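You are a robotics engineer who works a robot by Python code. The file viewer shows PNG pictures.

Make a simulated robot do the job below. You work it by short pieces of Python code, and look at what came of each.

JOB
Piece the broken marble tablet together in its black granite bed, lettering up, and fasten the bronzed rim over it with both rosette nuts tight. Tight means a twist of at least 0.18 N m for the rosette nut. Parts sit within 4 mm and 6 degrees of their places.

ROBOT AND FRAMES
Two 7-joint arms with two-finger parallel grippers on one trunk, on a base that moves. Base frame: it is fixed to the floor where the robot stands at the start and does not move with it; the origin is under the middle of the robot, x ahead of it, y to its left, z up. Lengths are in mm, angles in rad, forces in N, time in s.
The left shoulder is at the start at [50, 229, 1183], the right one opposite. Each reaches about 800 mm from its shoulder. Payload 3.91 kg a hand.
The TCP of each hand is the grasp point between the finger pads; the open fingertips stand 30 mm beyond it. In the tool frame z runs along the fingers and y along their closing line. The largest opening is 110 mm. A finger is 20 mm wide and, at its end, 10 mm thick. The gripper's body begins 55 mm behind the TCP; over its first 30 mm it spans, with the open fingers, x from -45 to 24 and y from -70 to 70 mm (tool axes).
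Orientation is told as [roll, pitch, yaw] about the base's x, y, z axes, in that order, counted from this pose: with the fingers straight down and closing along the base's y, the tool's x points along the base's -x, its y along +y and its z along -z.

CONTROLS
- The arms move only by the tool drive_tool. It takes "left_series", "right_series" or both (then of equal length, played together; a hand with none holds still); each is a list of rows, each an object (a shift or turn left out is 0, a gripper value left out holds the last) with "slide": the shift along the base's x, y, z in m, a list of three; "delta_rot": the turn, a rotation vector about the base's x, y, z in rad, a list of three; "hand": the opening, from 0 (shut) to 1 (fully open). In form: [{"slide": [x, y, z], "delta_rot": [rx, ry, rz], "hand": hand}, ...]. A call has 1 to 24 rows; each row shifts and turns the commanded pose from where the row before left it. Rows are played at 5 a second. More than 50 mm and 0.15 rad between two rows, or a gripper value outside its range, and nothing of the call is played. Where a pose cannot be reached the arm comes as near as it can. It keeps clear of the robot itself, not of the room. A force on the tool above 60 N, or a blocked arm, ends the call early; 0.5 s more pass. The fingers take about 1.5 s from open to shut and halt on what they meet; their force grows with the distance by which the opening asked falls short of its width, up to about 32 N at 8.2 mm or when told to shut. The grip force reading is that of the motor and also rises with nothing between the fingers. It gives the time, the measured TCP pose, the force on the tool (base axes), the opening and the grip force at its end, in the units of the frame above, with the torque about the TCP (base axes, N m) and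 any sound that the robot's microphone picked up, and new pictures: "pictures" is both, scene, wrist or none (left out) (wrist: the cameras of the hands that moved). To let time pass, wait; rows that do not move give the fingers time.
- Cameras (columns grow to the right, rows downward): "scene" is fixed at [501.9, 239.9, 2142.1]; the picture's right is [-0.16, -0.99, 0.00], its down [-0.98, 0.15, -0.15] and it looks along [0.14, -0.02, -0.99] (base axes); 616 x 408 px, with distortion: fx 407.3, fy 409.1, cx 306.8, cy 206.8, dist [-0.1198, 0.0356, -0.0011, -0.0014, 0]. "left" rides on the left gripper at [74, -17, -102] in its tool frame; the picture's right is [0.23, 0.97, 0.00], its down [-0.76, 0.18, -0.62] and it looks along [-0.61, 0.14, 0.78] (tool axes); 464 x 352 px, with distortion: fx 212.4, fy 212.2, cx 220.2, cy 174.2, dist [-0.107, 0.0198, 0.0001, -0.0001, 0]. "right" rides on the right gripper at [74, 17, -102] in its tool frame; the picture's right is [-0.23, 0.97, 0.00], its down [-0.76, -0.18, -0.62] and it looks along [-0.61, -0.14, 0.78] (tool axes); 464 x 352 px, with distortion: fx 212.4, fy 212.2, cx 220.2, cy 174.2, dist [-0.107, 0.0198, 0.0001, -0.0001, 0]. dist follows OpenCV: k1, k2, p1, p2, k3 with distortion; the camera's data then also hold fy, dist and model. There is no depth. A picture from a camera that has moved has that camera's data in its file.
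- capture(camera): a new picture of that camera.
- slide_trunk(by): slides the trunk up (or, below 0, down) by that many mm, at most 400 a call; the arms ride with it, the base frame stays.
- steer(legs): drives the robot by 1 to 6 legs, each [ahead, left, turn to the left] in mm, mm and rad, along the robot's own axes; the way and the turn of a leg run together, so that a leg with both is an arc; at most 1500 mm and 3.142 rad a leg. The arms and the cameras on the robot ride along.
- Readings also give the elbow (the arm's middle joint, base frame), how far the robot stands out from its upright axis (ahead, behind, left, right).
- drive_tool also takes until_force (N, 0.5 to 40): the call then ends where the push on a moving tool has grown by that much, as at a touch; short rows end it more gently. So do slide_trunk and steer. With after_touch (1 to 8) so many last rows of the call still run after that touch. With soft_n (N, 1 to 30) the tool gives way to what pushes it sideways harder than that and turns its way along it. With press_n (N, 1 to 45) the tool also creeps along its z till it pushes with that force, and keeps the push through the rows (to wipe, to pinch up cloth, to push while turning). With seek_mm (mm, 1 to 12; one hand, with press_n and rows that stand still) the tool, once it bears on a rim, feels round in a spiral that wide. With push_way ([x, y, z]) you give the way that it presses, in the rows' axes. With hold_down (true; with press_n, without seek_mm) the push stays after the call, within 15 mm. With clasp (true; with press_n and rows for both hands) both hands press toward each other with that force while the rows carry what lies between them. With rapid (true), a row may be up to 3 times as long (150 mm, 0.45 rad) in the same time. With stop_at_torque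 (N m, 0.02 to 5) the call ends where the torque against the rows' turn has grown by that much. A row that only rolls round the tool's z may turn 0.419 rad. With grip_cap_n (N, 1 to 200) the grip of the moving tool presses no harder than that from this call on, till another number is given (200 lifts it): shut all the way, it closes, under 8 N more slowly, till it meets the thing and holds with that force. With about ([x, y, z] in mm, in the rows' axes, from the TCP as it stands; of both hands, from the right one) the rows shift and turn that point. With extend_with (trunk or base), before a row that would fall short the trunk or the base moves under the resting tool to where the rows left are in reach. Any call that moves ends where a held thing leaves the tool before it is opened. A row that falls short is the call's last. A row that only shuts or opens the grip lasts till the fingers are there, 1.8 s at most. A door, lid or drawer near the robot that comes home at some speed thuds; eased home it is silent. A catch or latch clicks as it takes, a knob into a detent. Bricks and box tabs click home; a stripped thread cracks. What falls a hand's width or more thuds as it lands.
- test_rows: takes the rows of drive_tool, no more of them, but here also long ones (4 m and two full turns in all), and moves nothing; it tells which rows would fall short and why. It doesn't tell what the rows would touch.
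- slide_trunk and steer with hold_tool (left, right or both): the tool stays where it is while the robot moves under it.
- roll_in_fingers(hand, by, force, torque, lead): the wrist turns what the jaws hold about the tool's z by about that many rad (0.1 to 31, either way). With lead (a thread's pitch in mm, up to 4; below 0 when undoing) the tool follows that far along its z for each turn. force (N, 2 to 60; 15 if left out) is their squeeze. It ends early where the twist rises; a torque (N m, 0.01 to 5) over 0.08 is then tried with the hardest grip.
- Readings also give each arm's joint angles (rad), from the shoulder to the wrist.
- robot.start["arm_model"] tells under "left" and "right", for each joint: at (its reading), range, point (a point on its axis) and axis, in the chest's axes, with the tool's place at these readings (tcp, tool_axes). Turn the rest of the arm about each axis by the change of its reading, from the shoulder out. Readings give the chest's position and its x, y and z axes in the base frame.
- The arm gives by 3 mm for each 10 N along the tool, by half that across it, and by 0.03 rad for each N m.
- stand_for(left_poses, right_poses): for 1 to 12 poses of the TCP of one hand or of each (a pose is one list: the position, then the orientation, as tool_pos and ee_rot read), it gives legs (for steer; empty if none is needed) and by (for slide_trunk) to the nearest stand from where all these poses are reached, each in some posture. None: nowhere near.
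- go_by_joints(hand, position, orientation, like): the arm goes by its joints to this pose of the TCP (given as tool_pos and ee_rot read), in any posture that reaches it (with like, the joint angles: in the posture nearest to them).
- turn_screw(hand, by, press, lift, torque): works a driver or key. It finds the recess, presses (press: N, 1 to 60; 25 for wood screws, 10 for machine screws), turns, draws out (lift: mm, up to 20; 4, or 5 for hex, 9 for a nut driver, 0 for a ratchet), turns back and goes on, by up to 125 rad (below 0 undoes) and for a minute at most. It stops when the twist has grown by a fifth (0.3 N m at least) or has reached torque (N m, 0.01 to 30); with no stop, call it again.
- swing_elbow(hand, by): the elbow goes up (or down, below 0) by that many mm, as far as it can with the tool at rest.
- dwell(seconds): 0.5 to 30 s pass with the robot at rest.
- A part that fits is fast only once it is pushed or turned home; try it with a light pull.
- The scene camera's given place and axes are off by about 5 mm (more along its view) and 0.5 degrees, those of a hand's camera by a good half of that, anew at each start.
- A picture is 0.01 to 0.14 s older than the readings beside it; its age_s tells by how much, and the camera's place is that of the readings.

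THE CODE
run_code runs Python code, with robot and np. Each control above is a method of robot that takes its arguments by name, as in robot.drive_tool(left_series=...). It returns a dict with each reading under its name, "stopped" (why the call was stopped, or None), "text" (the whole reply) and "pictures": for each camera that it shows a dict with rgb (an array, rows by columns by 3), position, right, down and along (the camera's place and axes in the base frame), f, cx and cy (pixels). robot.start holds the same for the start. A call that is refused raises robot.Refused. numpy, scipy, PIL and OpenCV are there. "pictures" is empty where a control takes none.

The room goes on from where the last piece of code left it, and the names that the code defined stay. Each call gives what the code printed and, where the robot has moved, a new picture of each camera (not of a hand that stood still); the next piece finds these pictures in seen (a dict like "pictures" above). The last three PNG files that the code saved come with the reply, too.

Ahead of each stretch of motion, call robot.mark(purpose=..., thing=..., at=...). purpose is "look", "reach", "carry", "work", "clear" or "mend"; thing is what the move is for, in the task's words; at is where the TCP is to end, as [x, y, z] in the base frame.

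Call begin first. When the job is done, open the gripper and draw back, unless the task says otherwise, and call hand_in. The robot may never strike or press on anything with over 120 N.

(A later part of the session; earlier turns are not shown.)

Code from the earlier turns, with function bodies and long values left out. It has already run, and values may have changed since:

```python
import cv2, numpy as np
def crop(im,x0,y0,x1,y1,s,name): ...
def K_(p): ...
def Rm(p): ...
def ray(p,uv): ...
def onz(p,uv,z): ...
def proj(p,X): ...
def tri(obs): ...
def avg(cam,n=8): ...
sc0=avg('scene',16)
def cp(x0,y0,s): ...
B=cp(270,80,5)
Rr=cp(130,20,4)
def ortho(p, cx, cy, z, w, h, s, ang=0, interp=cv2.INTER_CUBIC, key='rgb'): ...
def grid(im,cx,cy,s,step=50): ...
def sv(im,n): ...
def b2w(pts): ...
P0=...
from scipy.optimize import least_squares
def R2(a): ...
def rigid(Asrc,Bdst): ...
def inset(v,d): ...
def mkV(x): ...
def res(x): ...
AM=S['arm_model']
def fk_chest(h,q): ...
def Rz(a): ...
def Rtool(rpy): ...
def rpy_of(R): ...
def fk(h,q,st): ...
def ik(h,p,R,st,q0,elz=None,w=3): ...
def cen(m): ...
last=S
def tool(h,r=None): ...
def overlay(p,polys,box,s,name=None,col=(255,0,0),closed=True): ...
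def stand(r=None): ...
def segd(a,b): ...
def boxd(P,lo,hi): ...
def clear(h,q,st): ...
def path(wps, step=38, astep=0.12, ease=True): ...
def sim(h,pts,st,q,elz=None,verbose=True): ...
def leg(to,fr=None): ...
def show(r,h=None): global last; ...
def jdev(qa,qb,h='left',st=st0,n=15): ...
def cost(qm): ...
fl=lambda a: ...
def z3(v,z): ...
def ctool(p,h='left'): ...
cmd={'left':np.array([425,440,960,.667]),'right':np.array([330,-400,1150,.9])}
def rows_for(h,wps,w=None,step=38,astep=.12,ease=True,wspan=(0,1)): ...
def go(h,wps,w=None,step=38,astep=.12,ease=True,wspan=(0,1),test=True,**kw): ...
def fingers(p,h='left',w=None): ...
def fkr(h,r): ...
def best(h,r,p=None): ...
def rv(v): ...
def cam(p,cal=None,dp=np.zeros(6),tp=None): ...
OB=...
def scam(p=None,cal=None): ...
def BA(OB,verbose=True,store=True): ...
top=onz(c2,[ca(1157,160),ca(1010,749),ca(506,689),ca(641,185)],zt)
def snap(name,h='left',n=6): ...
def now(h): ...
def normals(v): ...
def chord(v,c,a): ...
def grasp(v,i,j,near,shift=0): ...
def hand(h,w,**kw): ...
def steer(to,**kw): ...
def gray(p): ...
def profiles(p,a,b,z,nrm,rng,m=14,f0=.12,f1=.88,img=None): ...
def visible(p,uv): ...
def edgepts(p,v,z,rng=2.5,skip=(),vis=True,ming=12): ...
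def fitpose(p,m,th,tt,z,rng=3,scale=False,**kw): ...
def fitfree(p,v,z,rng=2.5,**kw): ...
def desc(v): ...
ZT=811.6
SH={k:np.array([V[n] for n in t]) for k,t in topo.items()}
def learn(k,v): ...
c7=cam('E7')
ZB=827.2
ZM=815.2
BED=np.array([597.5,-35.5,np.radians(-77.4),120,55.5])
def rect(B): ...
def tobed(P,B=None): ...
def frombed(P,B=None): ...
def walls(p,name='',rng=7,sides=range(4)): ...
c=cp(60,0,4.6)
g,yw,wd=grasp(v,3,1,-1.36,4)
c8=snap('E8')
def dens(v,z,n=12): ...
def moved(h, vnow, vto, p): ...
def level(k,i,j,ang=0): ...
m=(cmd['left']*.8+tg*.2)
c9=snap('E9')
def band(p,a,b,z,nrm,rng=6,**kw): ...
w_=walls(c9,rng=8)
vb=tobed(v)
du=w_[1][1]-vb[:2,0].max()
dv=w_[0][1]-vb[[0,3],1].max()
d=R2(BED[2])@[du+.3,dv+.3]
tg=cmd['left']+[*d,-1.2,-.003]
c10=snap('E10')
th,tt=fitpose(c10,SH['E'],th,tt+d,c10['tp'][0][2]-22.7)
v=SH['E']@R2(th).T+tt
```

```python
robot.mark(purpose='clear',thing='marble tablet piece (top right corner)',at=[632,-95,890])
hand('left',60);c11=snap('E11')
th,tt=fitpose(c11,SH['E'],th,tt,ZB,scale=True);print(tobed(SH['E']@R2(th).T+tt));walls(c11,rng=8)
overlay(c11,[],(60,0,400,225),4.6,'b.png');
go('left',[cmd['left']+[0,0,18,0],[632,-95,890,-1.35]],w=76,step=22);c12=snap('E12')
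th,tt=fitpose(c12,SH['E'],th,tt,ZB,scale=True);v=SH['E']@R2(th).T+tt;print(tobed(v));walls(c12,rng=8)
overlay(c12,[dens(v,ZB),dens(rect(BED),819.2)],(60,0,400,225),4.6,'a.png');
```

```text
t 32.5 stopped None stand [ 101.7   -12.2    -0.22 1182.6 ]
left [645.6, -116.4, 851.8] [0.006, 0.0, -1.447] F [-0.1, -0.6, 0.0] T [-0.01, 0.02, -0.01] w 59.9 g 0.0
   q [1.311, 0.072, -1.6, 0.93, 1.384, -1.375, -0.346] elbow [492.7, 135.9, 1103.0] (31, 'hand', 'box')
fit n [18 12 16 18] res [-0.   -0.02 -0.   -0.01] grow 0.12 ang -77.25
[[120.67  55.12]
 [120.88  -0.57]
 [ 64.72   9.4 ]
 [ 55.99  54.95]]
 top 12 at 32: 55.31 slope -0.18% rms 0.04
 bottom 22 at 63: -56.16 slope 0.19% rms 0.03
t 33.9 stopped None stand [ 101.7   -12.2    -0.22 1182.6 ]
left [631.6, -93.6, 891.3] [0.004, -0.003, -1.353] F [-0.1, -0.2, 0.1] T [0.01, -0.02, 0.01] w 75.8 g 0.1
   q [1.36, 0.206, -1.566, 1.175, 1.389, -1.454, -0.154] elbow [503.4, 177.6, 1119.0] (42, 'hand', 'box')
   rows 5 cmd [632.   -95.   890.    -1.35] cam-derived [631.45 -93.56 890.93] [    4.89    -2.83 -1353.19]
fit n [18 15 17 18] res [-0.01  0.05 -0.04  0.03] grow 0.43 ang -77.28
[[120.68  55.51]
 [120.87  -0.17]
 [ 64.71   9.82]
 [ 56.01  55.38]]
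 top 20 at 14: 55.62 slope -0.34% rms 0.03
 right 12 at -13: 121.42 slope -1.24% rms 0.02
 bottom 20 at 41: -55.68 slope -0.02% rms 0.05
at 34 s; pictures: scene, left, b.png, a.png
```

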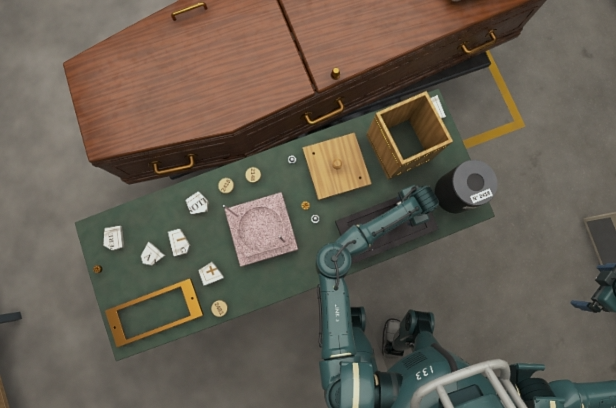

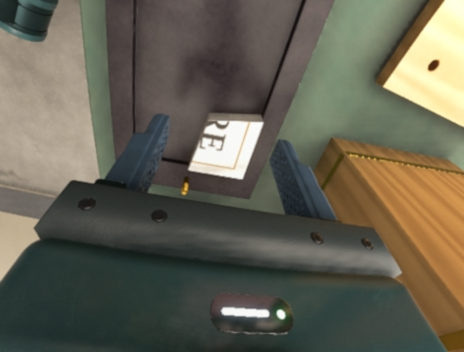

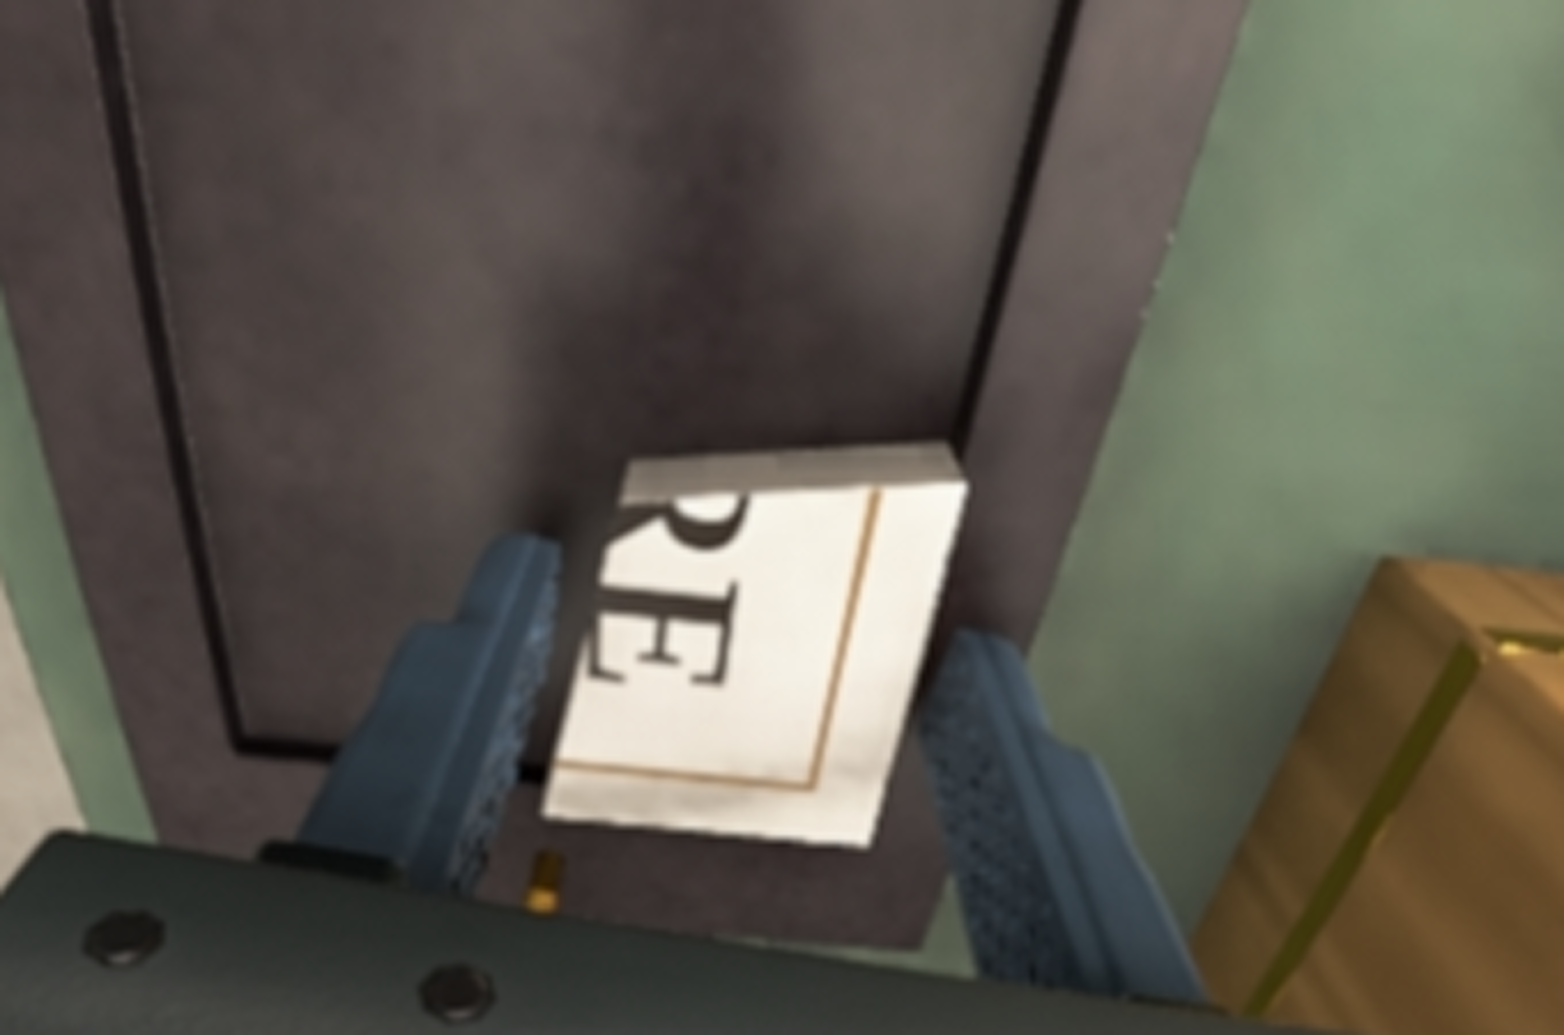

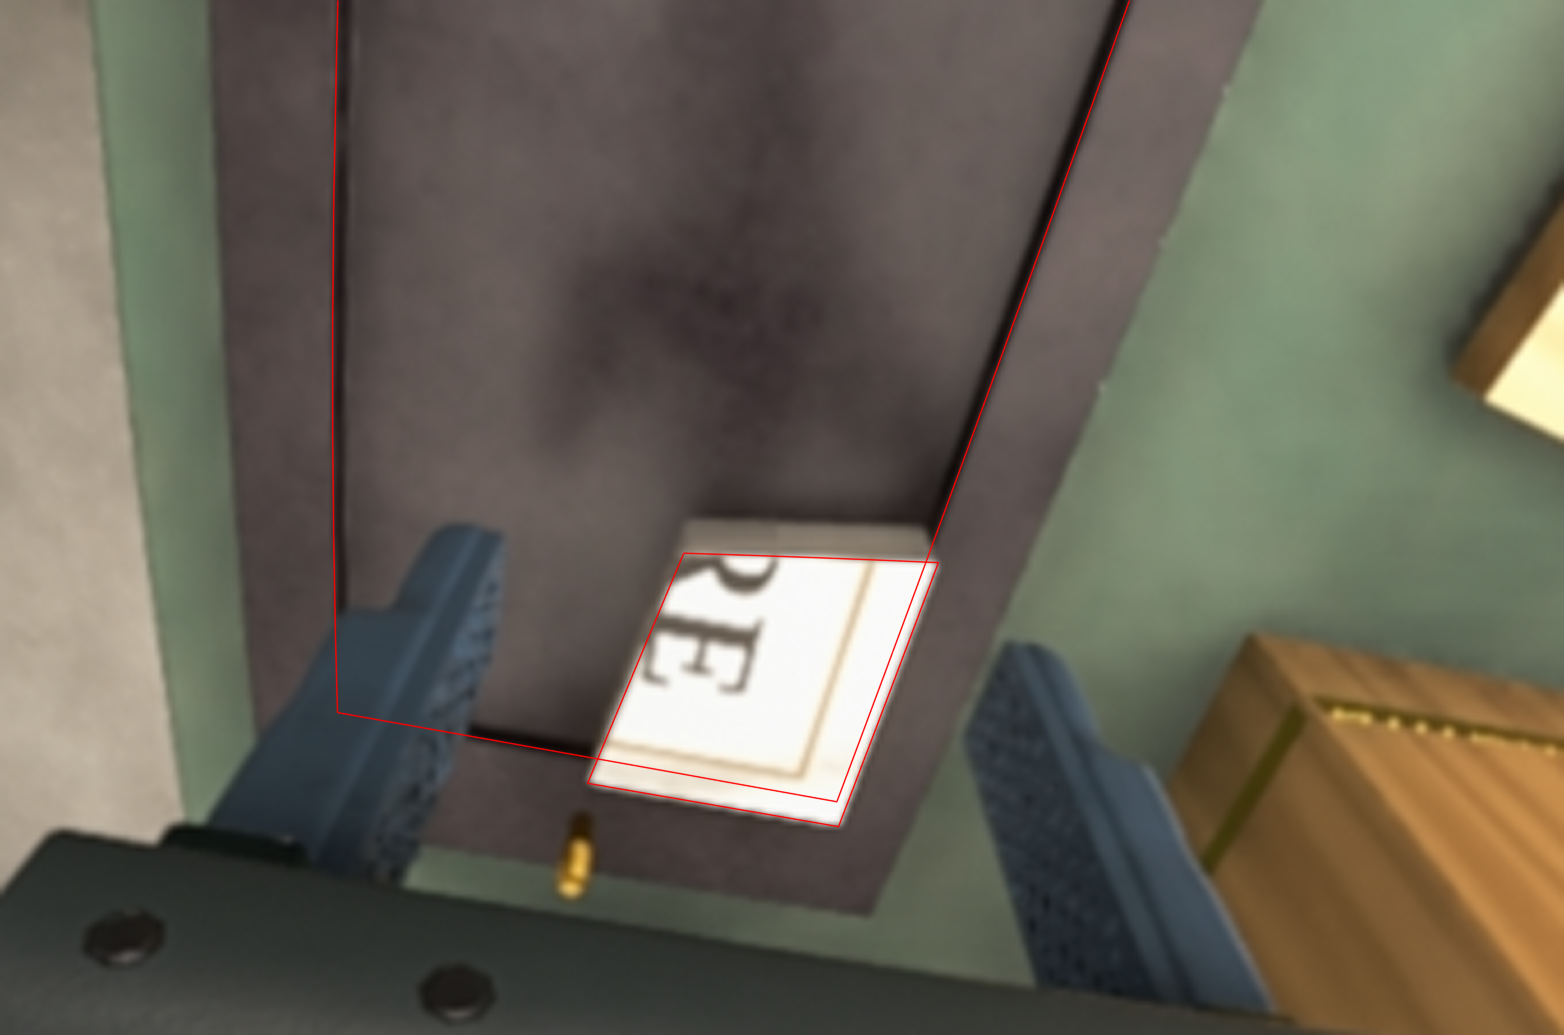

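```python
PL={'E':tobed(v)}
def sync(h):
    t,R=now(h);y=rpy_of(R)[2];y+=np.round((cmd[h][3]-y)/2/np.pi)*2*np.pi;cmd[h]=np.r_[t,y]
def check(h,wps,st=None,q=None,start=None,verbose=False):
    st=stand() if st is None else st;q=np.array(last[h+'_joint angles']) if q is None else q;worst=(999,);me=0;rg=np.array(AM[h]['range']);mm=9
    for p in path([cmd[h] if start is None else start]+[list(w) for w in wps]):
        q,e=ik(h,p[:3],Rtool([0,0,p[3]]),st,q,None,w=8);c=clear(h,q,st);me=max(me,e);mm=min(mm,(q-rg[:,0]).min(),(rg[:,1]-q).min())
        if verbose:print(p,q,round(e,1),fk(h,q,st)[2][3].round(),c)
        if c[0]<worst[0]:worst=(*c,p.round(1))
    print('worst',worst,'ikerr',round(me,1),'margin',round(mm,2),'end q',q,'elbow',fk(h,q,st)[2][3]);return worst[0],q
# refresh the scene-based outlines with the calibrated camera
def resc(P,z0,z1): return onz(scam(),proj(sc0,z3(np.array(P,float).reshape(-1,2),z0)),z1)[:,:2]
P1={k:resc(v_,808,ZT) for k,v_ in P0.items()};print(P1['E']-np.roll(top[:,:2],-1,0))
sync('left')
g,yw,wd=grasp(P1['X'],0,2,-1.25,4);print(g,yw,wd)
wps=[[530,90,915,-1.33],[468,300,915,-1.3],[495,470,900,yw],[*g,866,yw]]
cl,_=check('left',wps)
assert cl>35
robot.mark(purpose='reach',thing='marble tablet piece (with the cross)',at=[*fl(g),834])
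go('left',wps,w=82,step=42);p=snap('X1')
th,tt=fitpose(p,SH['X'],*rigid(SH['X'],P1['X']),ZT,rng=4);v=fitfree(p,SH['X']@R2(th).T+tt,ZT);desc(v)
overlay(p,[dens(v,ZT)],(120,50,320,200),7,'a.png');
```

```text
[[ 1.28 -0.04]
 [ 0.27 -0.22]
 [ 2.87 -0.52]
 [-0.66 -0.12]]
[527.29 564.91] -1.2349683558832254 58.18608926244274
worst (39, 'hand', 'rod', array([468.4, 316.5, 914.8,  -1.3])) ikerr 0.1 margin 0.22 end q [ 1.28  1.66 -1.74  1.33  1.72 -1.13 -1.38] elbow [ 260.66  505.05 1181.46]
t 38.2 stopped None stand [ 101.8   -12.2    -0.22 1182.5 ]
left [528.5, 564.8, 864.7] [0.002, -0.006, -1.239] F [0.0, 0.1, 0.5] T [-0.02, -0.01, 0.02] w 82.3 g 0.0
   q [1.222, 1.655, -1.696, 1.323, 1.731, -1.119, -1.389] elbow [260.1, 503.5, 1182.3] (133, 'hand', 'rod')
   rows 19 cmd [527.29 564.91 866.    -1.23] cam-derived [528.66 564.24 864.82] [    1.64    -4.95 -1237.9 ]
fit n [18 18 18 18] res [ 0.39 -0.2   0.1  -0.11] grow 0.0 ang 13.21
len [52.19 65.71 70.08 52.42] ang [101.53  95.23  73.19  90.06]
at 38 s; pictures: scene, left, a.png
```

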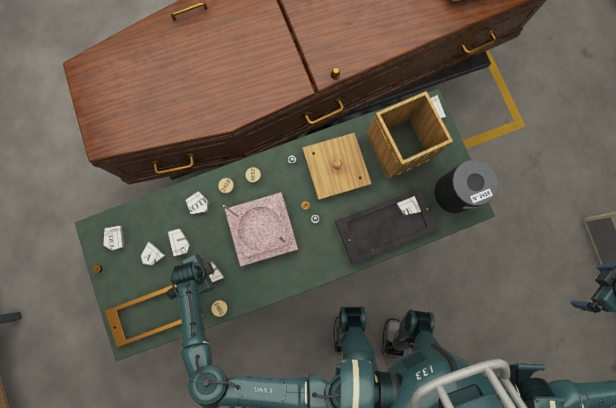

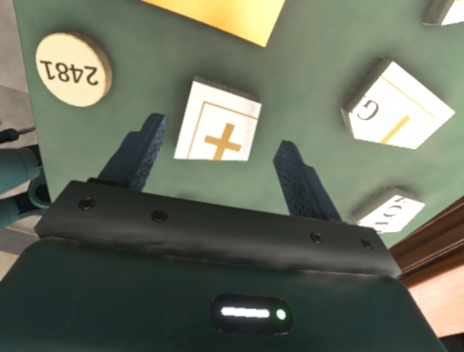

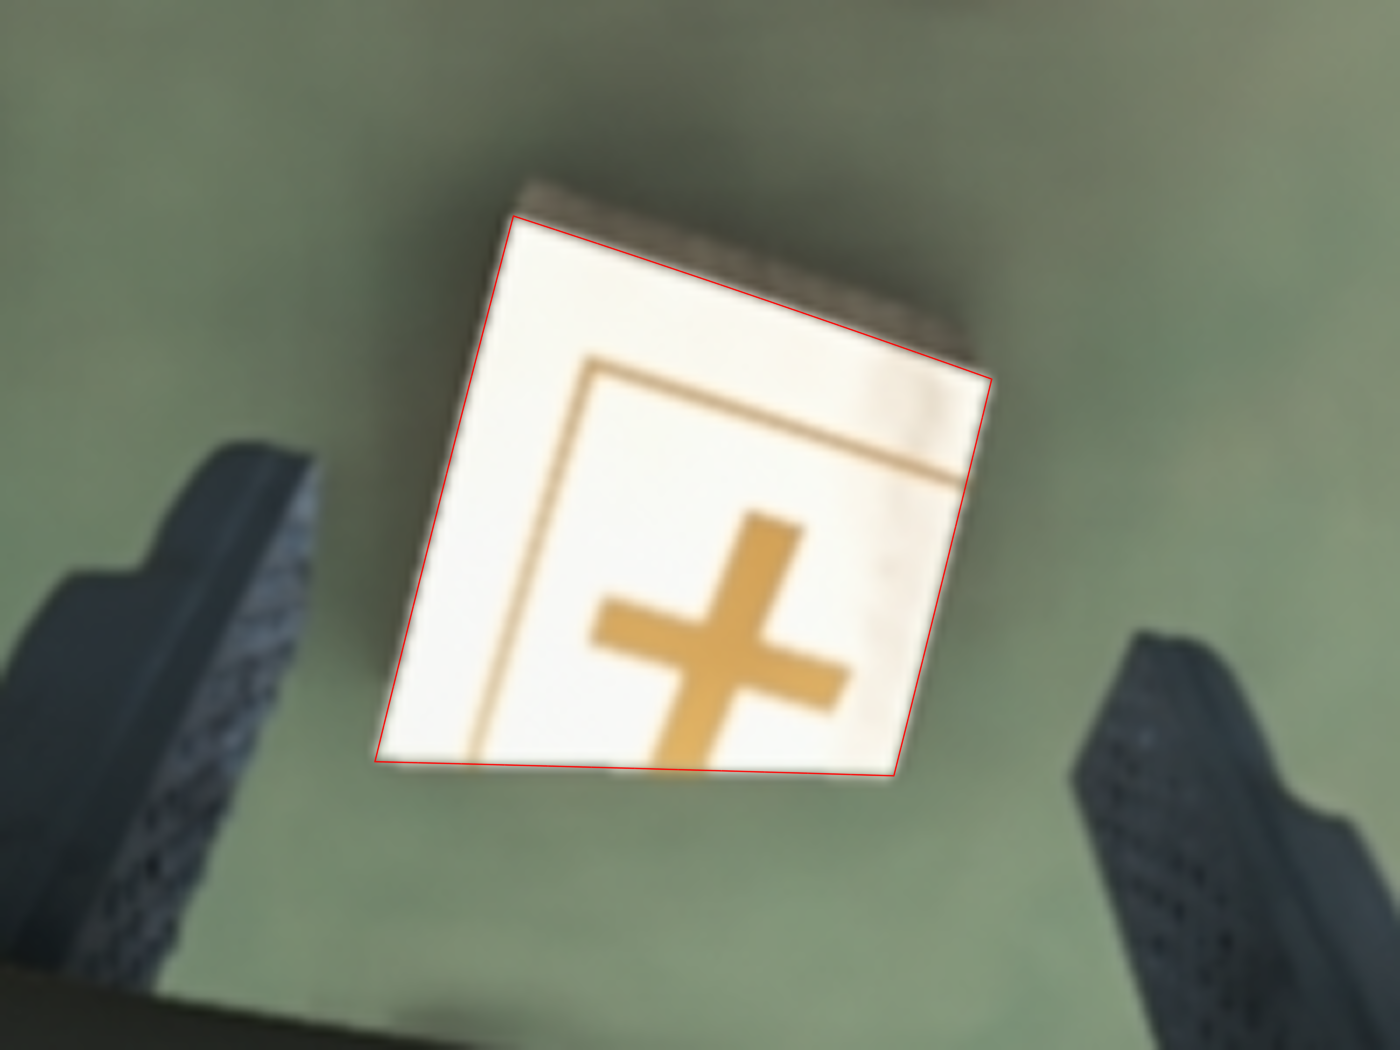

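```python
def pick(k,v,i,j,name,shift=4,ov=7.5,h='left',gp=None):
    sync(h);g,yw,wd=grasp(v,i,j,cmd[h][3],shift) if gp is None else gp;print('grasp',g,yw,wd)
    robot.mark(purpose='reach',thing=name,at=[*fl(g),ZT+30-ov])
    go(h,[[*g,ZT+38,yw],[*g,ZT+30-ov,yw]],step=15);hand(h,0);p=snap(k+'_grip',h)
    th,tt=fitpose(p,SH[k],*rigid(SH[k],v),ZT,scale=True);v2=SH[k]@R2(th).T+tt;print('shift',(v2-v).mean(0))
    t,R=p['tp'];HELD[k]=(z3(v2,ZT)-t)@R;return p
HELD={}
def held(k,p,**kw):
    t,R=p['tp'];W=HELD[k]@R.T+t;z=W[:,2].mean();th,tt=fitpose(p,SH[k],*rigid(SH[k],W[:,:2]),z,scale=True,**kw);v=SH[k]@R2(th).T+tt
    print('slip',(v-W[:,:2]).mean(0),'top z',z.round(2));return v,z
vX=v.copy();learn('X',v);level('X',3,0)
th,tt=fitpose(p,SH['G'],*rigid(SH['G'],P1['G']),ZT,rng=4);vG=fitfree(p,SH['G']@R2(th).T+tt,ZT);desc(vG);print(vG)
p=pick('X',vX,0,2,'marble tablet piece (with the cross)')
```

```text
fit n [18 18 18 18 18] res [ 0.11 -1.37 -0.04  0.29 -0.05] grow 0.26 ang -172.31
len [40.71 66.81 24.62 45.72 85.3 ] ang [ 89.5  106.78 129.84 124.35  89.53]
[[685.58 682.68]
 [690.67 642.29]
 [629.62 615.16]
 [607.53 626.03]
 [601.04 671.29]]
grasp [527.19 561.97] -1.2361739378854653 57.744949458495896
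t 39.3 stopped None stand [ 101.7   -12.2    -0.22 1182.5 ]
left [525.5, 561.9, 834.2] [0.004, -0.004, -1.237] F [0.5, 0.1, -0.4] T [-0.04, -0.01, 0.0] w 82.3 g 0.2
   q [1.169, 1.613, -1.747, 1.29, 1.772, -1.023, -1.398] elbow [272.6, 504.3, 1175.6] (133, 'hand', 'rod')
   rows 4 cmd [527.19 561.97 834.1   -1.24] cam-derived [525.64 561.94 834.12] [    2.15    -4.   -1236.94]
t 40.5 stopped None stand [ 101.7   -12.2    -0.22 1182.5 ]
left [525.6, 561.7, 834.0] [0.001, -0.004, -1.231] F [0.5, -0.4, -0.7] T [0.02, 0.03, 0.01] w 58.4 g 32.0
   q [1.168, 1.613, -1.745, 1.29, 1.772, -1.021, -1.391] elbow [272.6, 504.3, 1175.6] (133, 'hand', 'rod')
fit n [ 4 18  4 18] res [-0.02 -0.   -0.01  0.  ] grow 0.03 ang 13.26
shift [-0.37 -0.93]
at 41 s; pictures: scene, left
```

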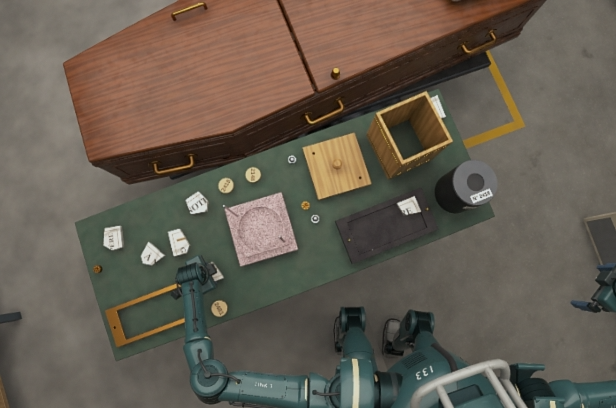

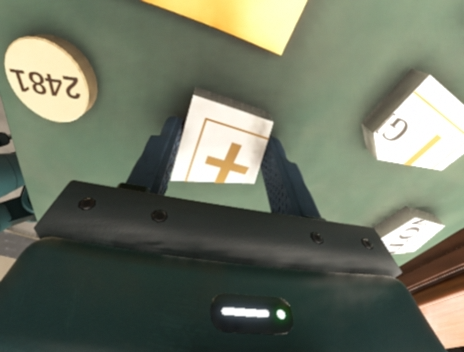

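```python
BED[3]=121.3
def toolfor(k,vto,near):
    # tool x,y,yaw that puts the held outline on vto (world)
    m=HELD[k][:,:2]*[-1,1];th,tt=rigid(m,vto);th+=np.round((near-th)/2/np.pi)*2*np.pi;return tt,th
sync('left');tx,ty=toolfor('X',frombed(SH['X']-SH['X'][3]+[-117.5,52]),-2.8);print(tx,ty)
y0=cmd['left'][3]
wps=[cmd['left']+[-1,-3,30,0],[492,470,884,y0],[470,310,886,y0-.2],[505,170,898,y0-.9],[*(tx+[-10,3]),898,ty+.05],[*tx,868,ty]]
cl,_=check('left',wps);print(len(rows_for('left',wps,step=36,astep=.14)[0]));assert cl>30
robot.mark(purpose='carry',thing='marble tablet piece (with the cross)',at=[*fl(tx),850])
go('left',wps,step=36,astep=.14);p=snap('X2');v,z=held('X',p);print(tobed(v));walls(p,rng=7)
overlay(p,[dens(v,z),dens(rect(BED),819.2)],(60,0,400,225),4.6,'a.png');
```

```text
[602.96  54.76] -2.812818611285953
worst (32, 'hand', 'rod', array([491. , 205.6, 896. ,  -1.9])) ikerr 0.1 margin 0.26 end q [ 1.32  0.68 -1.61  1.64  1.36 -1.39 -1.61] elbow [ 478.95  322.09 1117.56]
21
t 45.1 stopped None stand [ 101.8   -12.2    -0.22 1182.5 ]
left [602.8, 54.1, 868.8] [0.004, 0.005, -2.811] F [0.4, -0.5, -0.2] T [0.01, -0.01, 0.0] w 58.4 g 31.7
   q [1.353, 0.679, -1.662, 1.646, 1.375, -1.356, -1.595] elbow [480.8, 323.7, 1125.8] (54, 'fore', 'rod')
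   rows 21 cmd [602.96  54.76 868.    -2.81] cam-derived [602.72  53.69 868.91] [    3.44     5.24 -2811.54]
fit n [ 4 16  4  2] res [ 0.07 -0.03  0.08 -0.22] grow 0.14 ang -77.52
slip [0.14 0.07] top z 846.21
[[ -64.     51.77]
 [ -53.68    0.61]
 [-116.64  -18.2 ]
 [-116.42   51.88]]
 top 17 at -45: 52.35 slope 0.37% rms 0.14
 right 13 at -20: 120.58 slope -0.61% rms 0.07
 bottom 5 at -102: -56.54 slope 0.71% rms 0.03
at 45 s; pictures: scene, left, a.png
```

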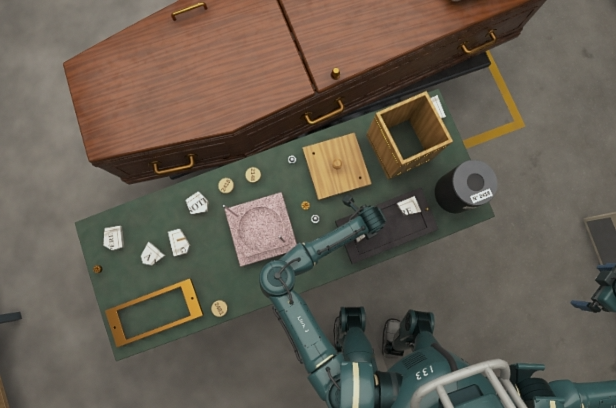

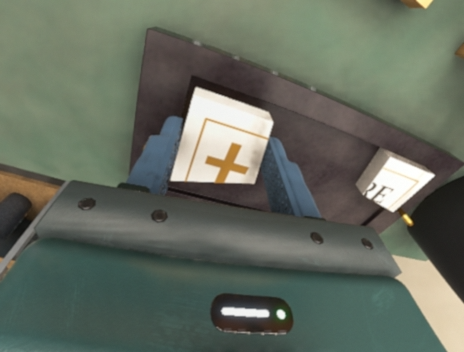

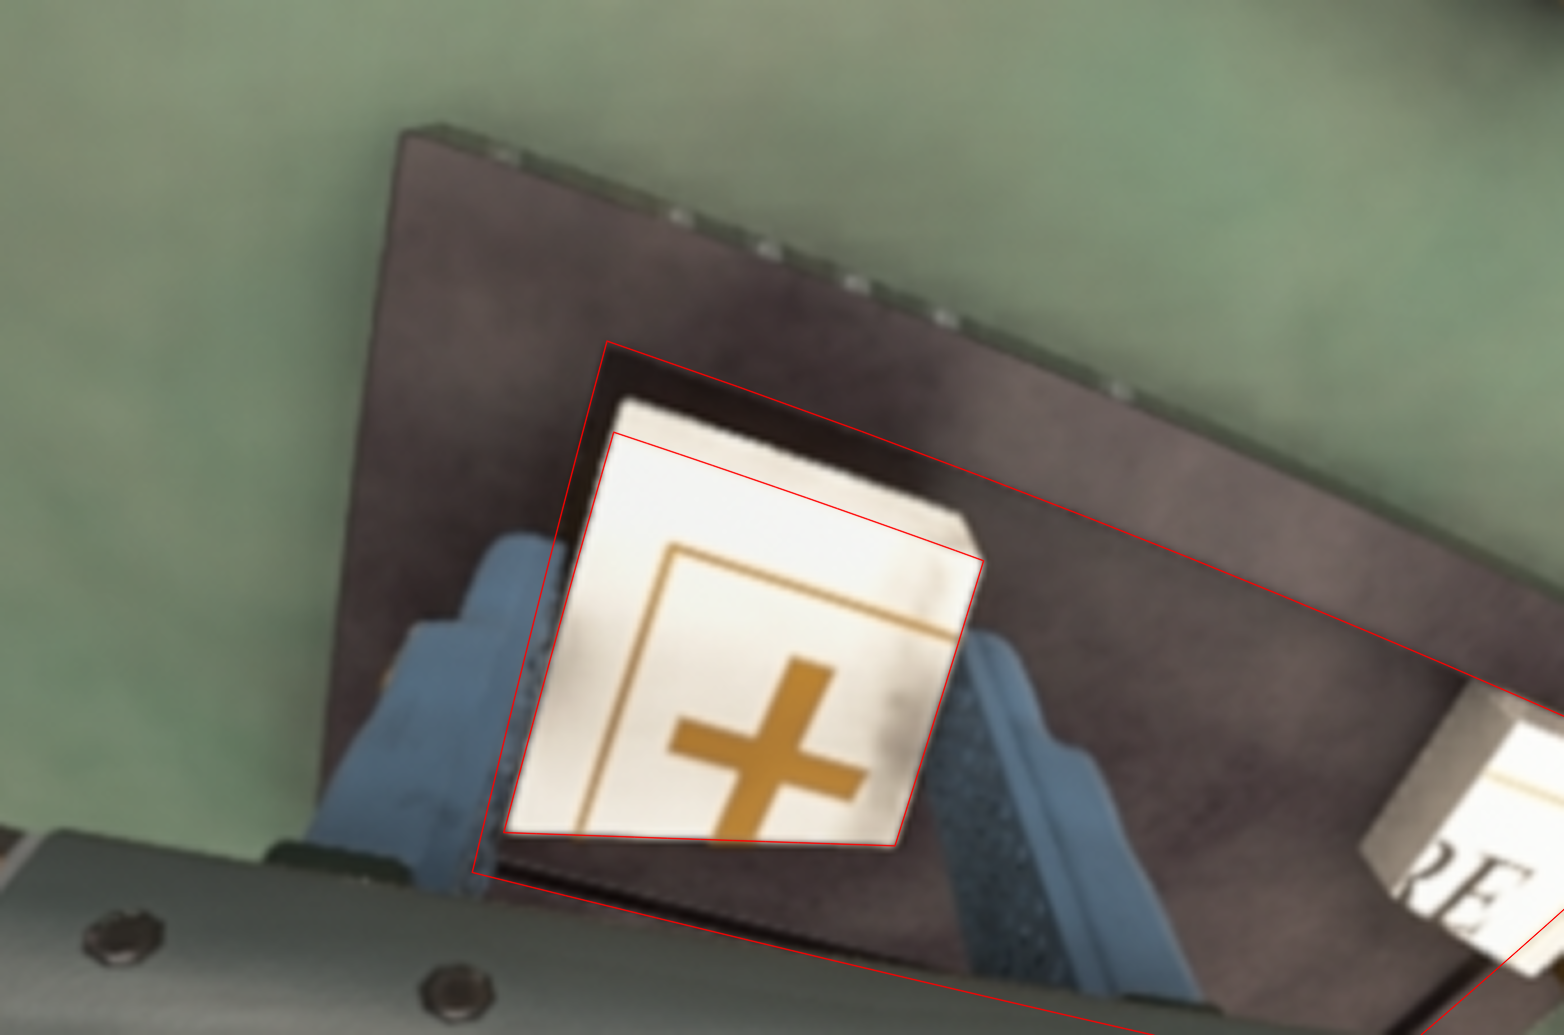

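```python
sync('left');tx,ty=toolfor('X',frombed(SH['X']-SH['X'][3]+[-121.2,55.4]),-2.8)
c0=cmd['left'].copy()
go('left',[[*c0[:2],856,ty],[*(c0[:2]*.7+tx*.3),851.5,ty],[*tx,850.2,ty]],step=5);p=snap('X3');v,z=held('X',p,skip=(3,));print(tobed(v));walls(p,rng=7,sides=(1,2,3))
overlay(p,[dens(v,z),dens(rect(BED),819.2)],(120,50,400,225),5.6,'a.png');
```

```text
t 46.6 stopped None stand [ 101.    -12.3    -0.22 1182.8 ]
left [603.7, 55.9, 851.5] [0.004, -0.005, -2.819] F [-3.9, -6.2, 3.1] T [0.01, 0.13, 0.11] w 58.4 g 31.7
   q [1.319, 0.674, -1.667, 1.609, 1.365, -1.325, -1.628] elbow [480.0, 320.3, 1116.6] (50, 'fore', 'rod')
   rows 7 cmd [605.47  59.11 850.2   -2.81] cam-derived [604.16  56.03 851.61] [    3.92    -4.67 -2818.01]
fit n [ 4 16  4  0] res [ 0.02 -0.01  0.01  0.  ] grow 0.43 ang -77.82
slip [0.02 0.01] top z 828.95
[[ -65.76   53.2 ]
 [ -55.71    1.98]
 [-118.77  -16.5 ]
 [-118.18   53.58]]
 right 4 at -13: 121.21 slope -6.10% rms 0.14
at 47 s; pictures: scene, left, a.png
```

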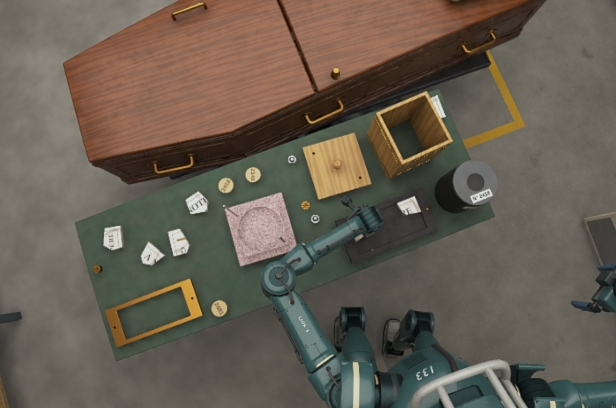

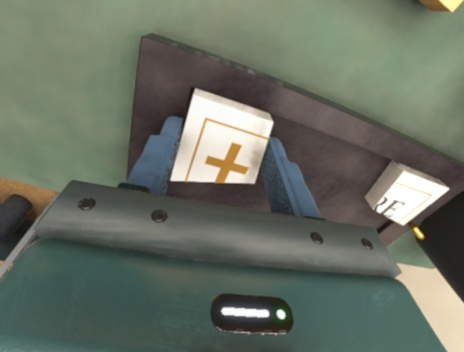

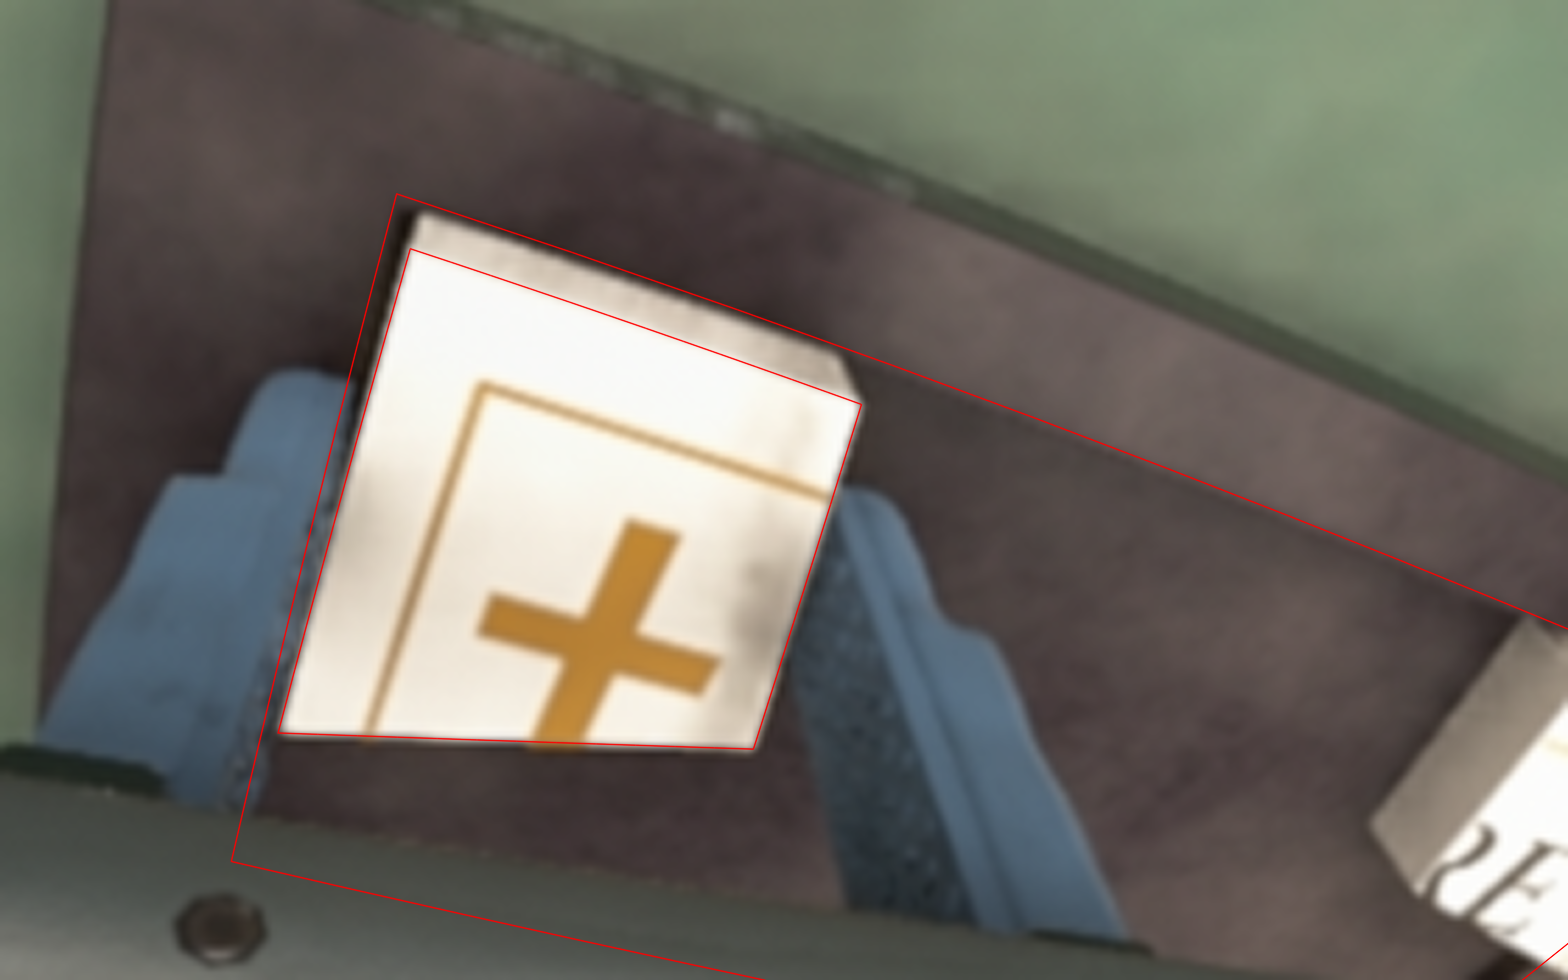

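```python
def corners(k,nme,vw,z,keys,idx,**kw):
    p=cam(nme);th,tt=fitpose(p,SH[k],*rigid(SH[k],vw),z,**kw);v=fitfree(p,SH[k]@R2(th).T+tt,z,**kw);uv=proj(p,z3(inset(v,0.),z))
    for kk,i in zip(keys,idx): OB.setdefault(kk,[]).append((nme,uv[i]))
def goldcorner(p,vw,z,i,d=13.5):
    # crossing of the two gilt border lines near corner i
    n=normals(vw);N=[];C=[];img=p['rgbf'][...,2]
    for e,o in ((i-1,i-1),(i,(i+1)%len(vw))):
        t=vw[o]-vw[i];t/=np.linalg.norm(t);a=vw[i]-n[e]*d+t*17;Q=[]
        for c,s,g,uv in profiles(p,a,a+t*28,z,n[e],5,m=12,f0=0,f1=1,img=img):
            dd=np.interp(s,[s[0],s[-1]],[g[0],g[-1]])-g;w=np.maximum(dd-dd.max()*.4,0);Q.append(c+n[e]*np.average(s,weights=w))
        N.append(n[e]);C.append(np.median(np.array(Q)@n[e]))
    return proj(p,[*np.linalg.solve(N,C),z])[0]
vE=frombed(PL['E'])
OB['Eg2']=[(n_,goldcorner(cam(n_),vE,ZB,0)) for n_ in ('E11','E12','X2','X3')]
OB['Xg']=[(n_,goldcorner(cam(n_),vX,ZT,3)) for n_ in ('E1','X1')]
OB['Xc'].append(('X1',proj(cam('X1'),z3(vX,ZT))[3]));OB['Xd']=[o for o in OB['Xd'] if o[0]!='R0']+[('X1',proj(cam('X1'),z3(vX,ZT))[2])]
c=cp(60,0,4.6)
OB['bedc2'].append(('X2',c(401,131)));OB['pock1'].append(('E7',c(886,886)));OB['pock2'].append(('E11',c(238,745)))
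OB['bedc3']=[('sc',B(757,541)),('R0',Rr(207,743)),('E12',c(872,918)),('E11',c(922,952))]
X=BA(OB)
```

```text
E1 rms px 0.13 []
E11 rms px 0.08 []
E12 rms px 0.15 []
E2 rms px 0.09 []
E3 rms px 0.11 []
E7 rms px 0.2 []
L0 rms px 0.18 []
R0 rms px 0.22 []
X1 rms px 0.09 []
X2 rms px 0.07 []
X3 rms px 0.13 []
sc rms px 0.23 []
cal [[-1.5  -1.18  1.45 -0.84 -5.19  1.39]
 [ 1.13  0.42  0.94 -7.22 -3.32 -1.51]
 [ 0.27  1.03 -3.56  2.3  -0.    7.94]] 9.651920228184345 
sd [[0.4  0.35 0.42 2.21 2.58 1.48]
 [0.4  0.38 0.48 1.64 1.98 1.6 ]
 [3.66 3.59 2.16 2.63 2.77 1.41]]
E1 [ 0.13 -0.42 -0.01 -0.31 -0.08 -0.15]
E11 [-0.32  0.15 -0.13  0.02 -0.   -0.1 ]
E12 [-0.5   0.16 -0.39  0.17  0.25 -0.08]
E2 [-0.17 -0.24 -0.01 -0.07  0.04  0.01]
E3 [-0.07 -0.11 -0.25 -0.05 -0.02  0.13]
E7 [ 0.41  0.08  0.17 -0.02 -0.17  0.14]
L0 [ 0.26 -0.03  0.25  0.02 -0.55 -0.04]
R0 [ 0.01  0.2   0.27  0.57 -0.24 -0.28]
X1 [-0.24  0.45 -0.17  0.12  0.03 -0.1 ]
X2 [ 0.08 -0.19  0.21 -0.26 -0.08 -0.03]
X3 [ 0.41 -0.04  0.06 -0.06 -0.06  0.34]
Ec1 [420.43 413.4  811.59] [0.34 0.59 1.4 ]
Ec2 [467.33 457.27 812.91] [0.54 0.83 1.28]
Ec3 [504.24 415.9  814.76] [0.76 0.56 1.25]
Eg [467.5  440.66 812.33] [0.65 0.87 1.6 ]
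pl [536.98 457.37 816.32] [0.89 0.78 1.28]
plb [537.02 457.04 799.21] [1.79 1.3  2.65]
hole [457.57 626.1  811.09] [0.68 0.82 1.23]
Xc [492.42 583.25 813.25] [0.43 0.48 1.  ]
Xd [508.34 515.66 813.41] [0.45 0.51 0.84]
pl2 [564.53 264.94 816.06] [1.08 1.03 1.63]
rimc1 [399.41 599.26 811.88] [1.11 0.75 1.98]
bedc1 [493.07  96.78 813.81] [1.25 0.81 3.07]
bedc2 [635.56 129.38 817.39] [0.43 0.51 1.36]
pock1 [ 677.23 -141.49  818.22] [1.44 1.6  2.36]
pock2 [ 570.36 -164.74  819.78] [0.53 0.99 1.27]
pock3 [625.45  92.33 819.07] [1.4  0.81 2.45]
silver [654.37 193.83 811.04] [1.04 0.78 1.49]
Eg2 [ 662.39 -133.63  829.37] [0.42 0.85 0.98]
Xg [506.42 574.22 813.54] [0.45 0.5  1.02]
bedc3 [ 701.84 -169.28  822.28] [1.2  1.51 1.85]
at 47 s; pictures: none, as the robot has not moved
```

```python
ZT=813.6;ZB=829.5;ZR=821.6;ZM=ZR-4
vE0=fitfree(cam('E3'),np.roll(top[:,:2],-1,0),ZT,rng=3.5);desc(vE0);learn('E',vE0);level('E',3,0)
vX=fitfree(cam('X1'),vX,ZT,rng=3.5);desc(vX);learn('X',vX);level('X',3,0)
vG=fitfree(cam('X1'),vG,ZT,rng=3.5);desc(vG)
p=cam('X_grip');th,tt=fitpose(p,SH['X'],*rigid(SH['X'],vX),ZT,scale=True);t,R=p['tp'];HELD['X']=(z3(SH['X']@R2(th).T+tt,ZT)-t)@R
for n_ in ('E6','E7','E11','E12'): walls(cam(n_),n_,8,(0,1,2))
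walls(cam('X2'),'X2',8,(1,2))
for n_ in ('E11','E12','X2','X3'):
    th,tt=fitpose(cam(n_),SH['E'],*rigid(SH['E'],frombed(PL['E']-[1.5,.5])),ZB,scale=True,skip=(3,) if n_[0]=='X' else ());print(tobed(SH['E']@R2(th).T+tt).ravel())
go('left',[cmd['left']+[0,0,2.2,0]],step=1.5,ease=False);p=snap('X4');v,z=held('X',p,skip=(3,));print(tobed(v))
overlay(p,[dens(v,z)],(120,50,400,225),5.6,'a.png');
```

```text
len [54.99 56.41 45.73 63.93] ang [ 90.03  79.7  110.93  79.34]
len [51.72 65.06 69.46 51.84] ang [101.57  95.21  73.15  90.06]
len [40.23 66.04 24.38 45.18 84.31] ang [ 89.73 106.56 129.87 124.45  89.39]
fit n [ 3 18  3 18] res [-0.02 -0.   -0.02  0.  ] grow -0.19 ang 13.18
E6 top 29 at -48: 54.38 slope -0.10% rms 0.02
E6 bottom 42 at 13: -55.53 slope 0.10% rms 0.10
E7 top 30 at 26: 54.77 slope -0.07% rms 0.03
E7 right 47 at 3: 118.93 slope 0.17% rms 0.04
E7 bottom 15 at 16: -54.80 slope 0.10% rms 0.03
E11 top 12 at 32: 54.72 slope -0.36% rms 0.04
E11 bottom 22 at 64: -55.09 slope -0.09% rms 0.03
E12 top 19 at 16: 54.93 slope -0.48% rms 0.04
E12 right 12 at -13: 119.86 slope -1.02% rms 0.02
E12 bottom 19 at 39: -55.06 slope -0.31% rms 0.06
X2 right 12 at -19: 117.85 slope 0.15% rms 0.04
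fit n [18 12 16 18] res [-0.01 -0.02 -0.   -0.01] grow -0.1 ang -77.28
[118.86  54.52 119.01  -0.47  63.48   9.47  54.93  54.39]
fit n [18 15 17 18] res [-0.01  0.04 -0.04  0.03] grow 0.63 ang -77.31
[119.06  54.72 119.18  -0.28  63.66   9.69  55.13  54.62]
fit n [18 16 17  0] res [ 0.02  0.   -0.01  0.  ] grow 1.23 ang -77.36
[117.3   54.68 117.37  -0.31  61.86   9.7   53.37  54.63]
fit n [18 17 17  0] res [0.   0.01 0.   0.  ] grow 1.59 ang -77.35
[117.79  54.04 117.86  -0.95  62.35   9.05  53.85  53.98]
t 47.2 stopped None stand [ 101.4   -12.     -0.22 1182.6 ]
left [603.8, 57.3, 852.3] [0.001, -0.007, -2.819] F [-2.5, -3.4, 0.8] T [-0.05, 0.11, 0.07] w 58.4 g 31.4
   q [1.319, 0.677, -1.665, 1.613, 1.367, -1.328, -1.628] elbow [480.0, 319.6, 1117.0] (49, 'fore', 'rod')
   rows 2 cmd [605.47  59.11 852.4   -2.81] cam-derived [603.96  57.35 852.16] [    2.55    -6.7  -2817.47]
fit n [ 4 16  3  0] res [ 0.01 -0.    0.    0.  ] grow 0.16 ang -77.81
slip [-0.04  0.  ] top z 831.5
[[ -67.87   54.18]
 [ -57.86    3.44]
 [-120.28  -14.9 ]
 [-119.71   54.55]]
at 47 s; pictures: scene, a.png
```

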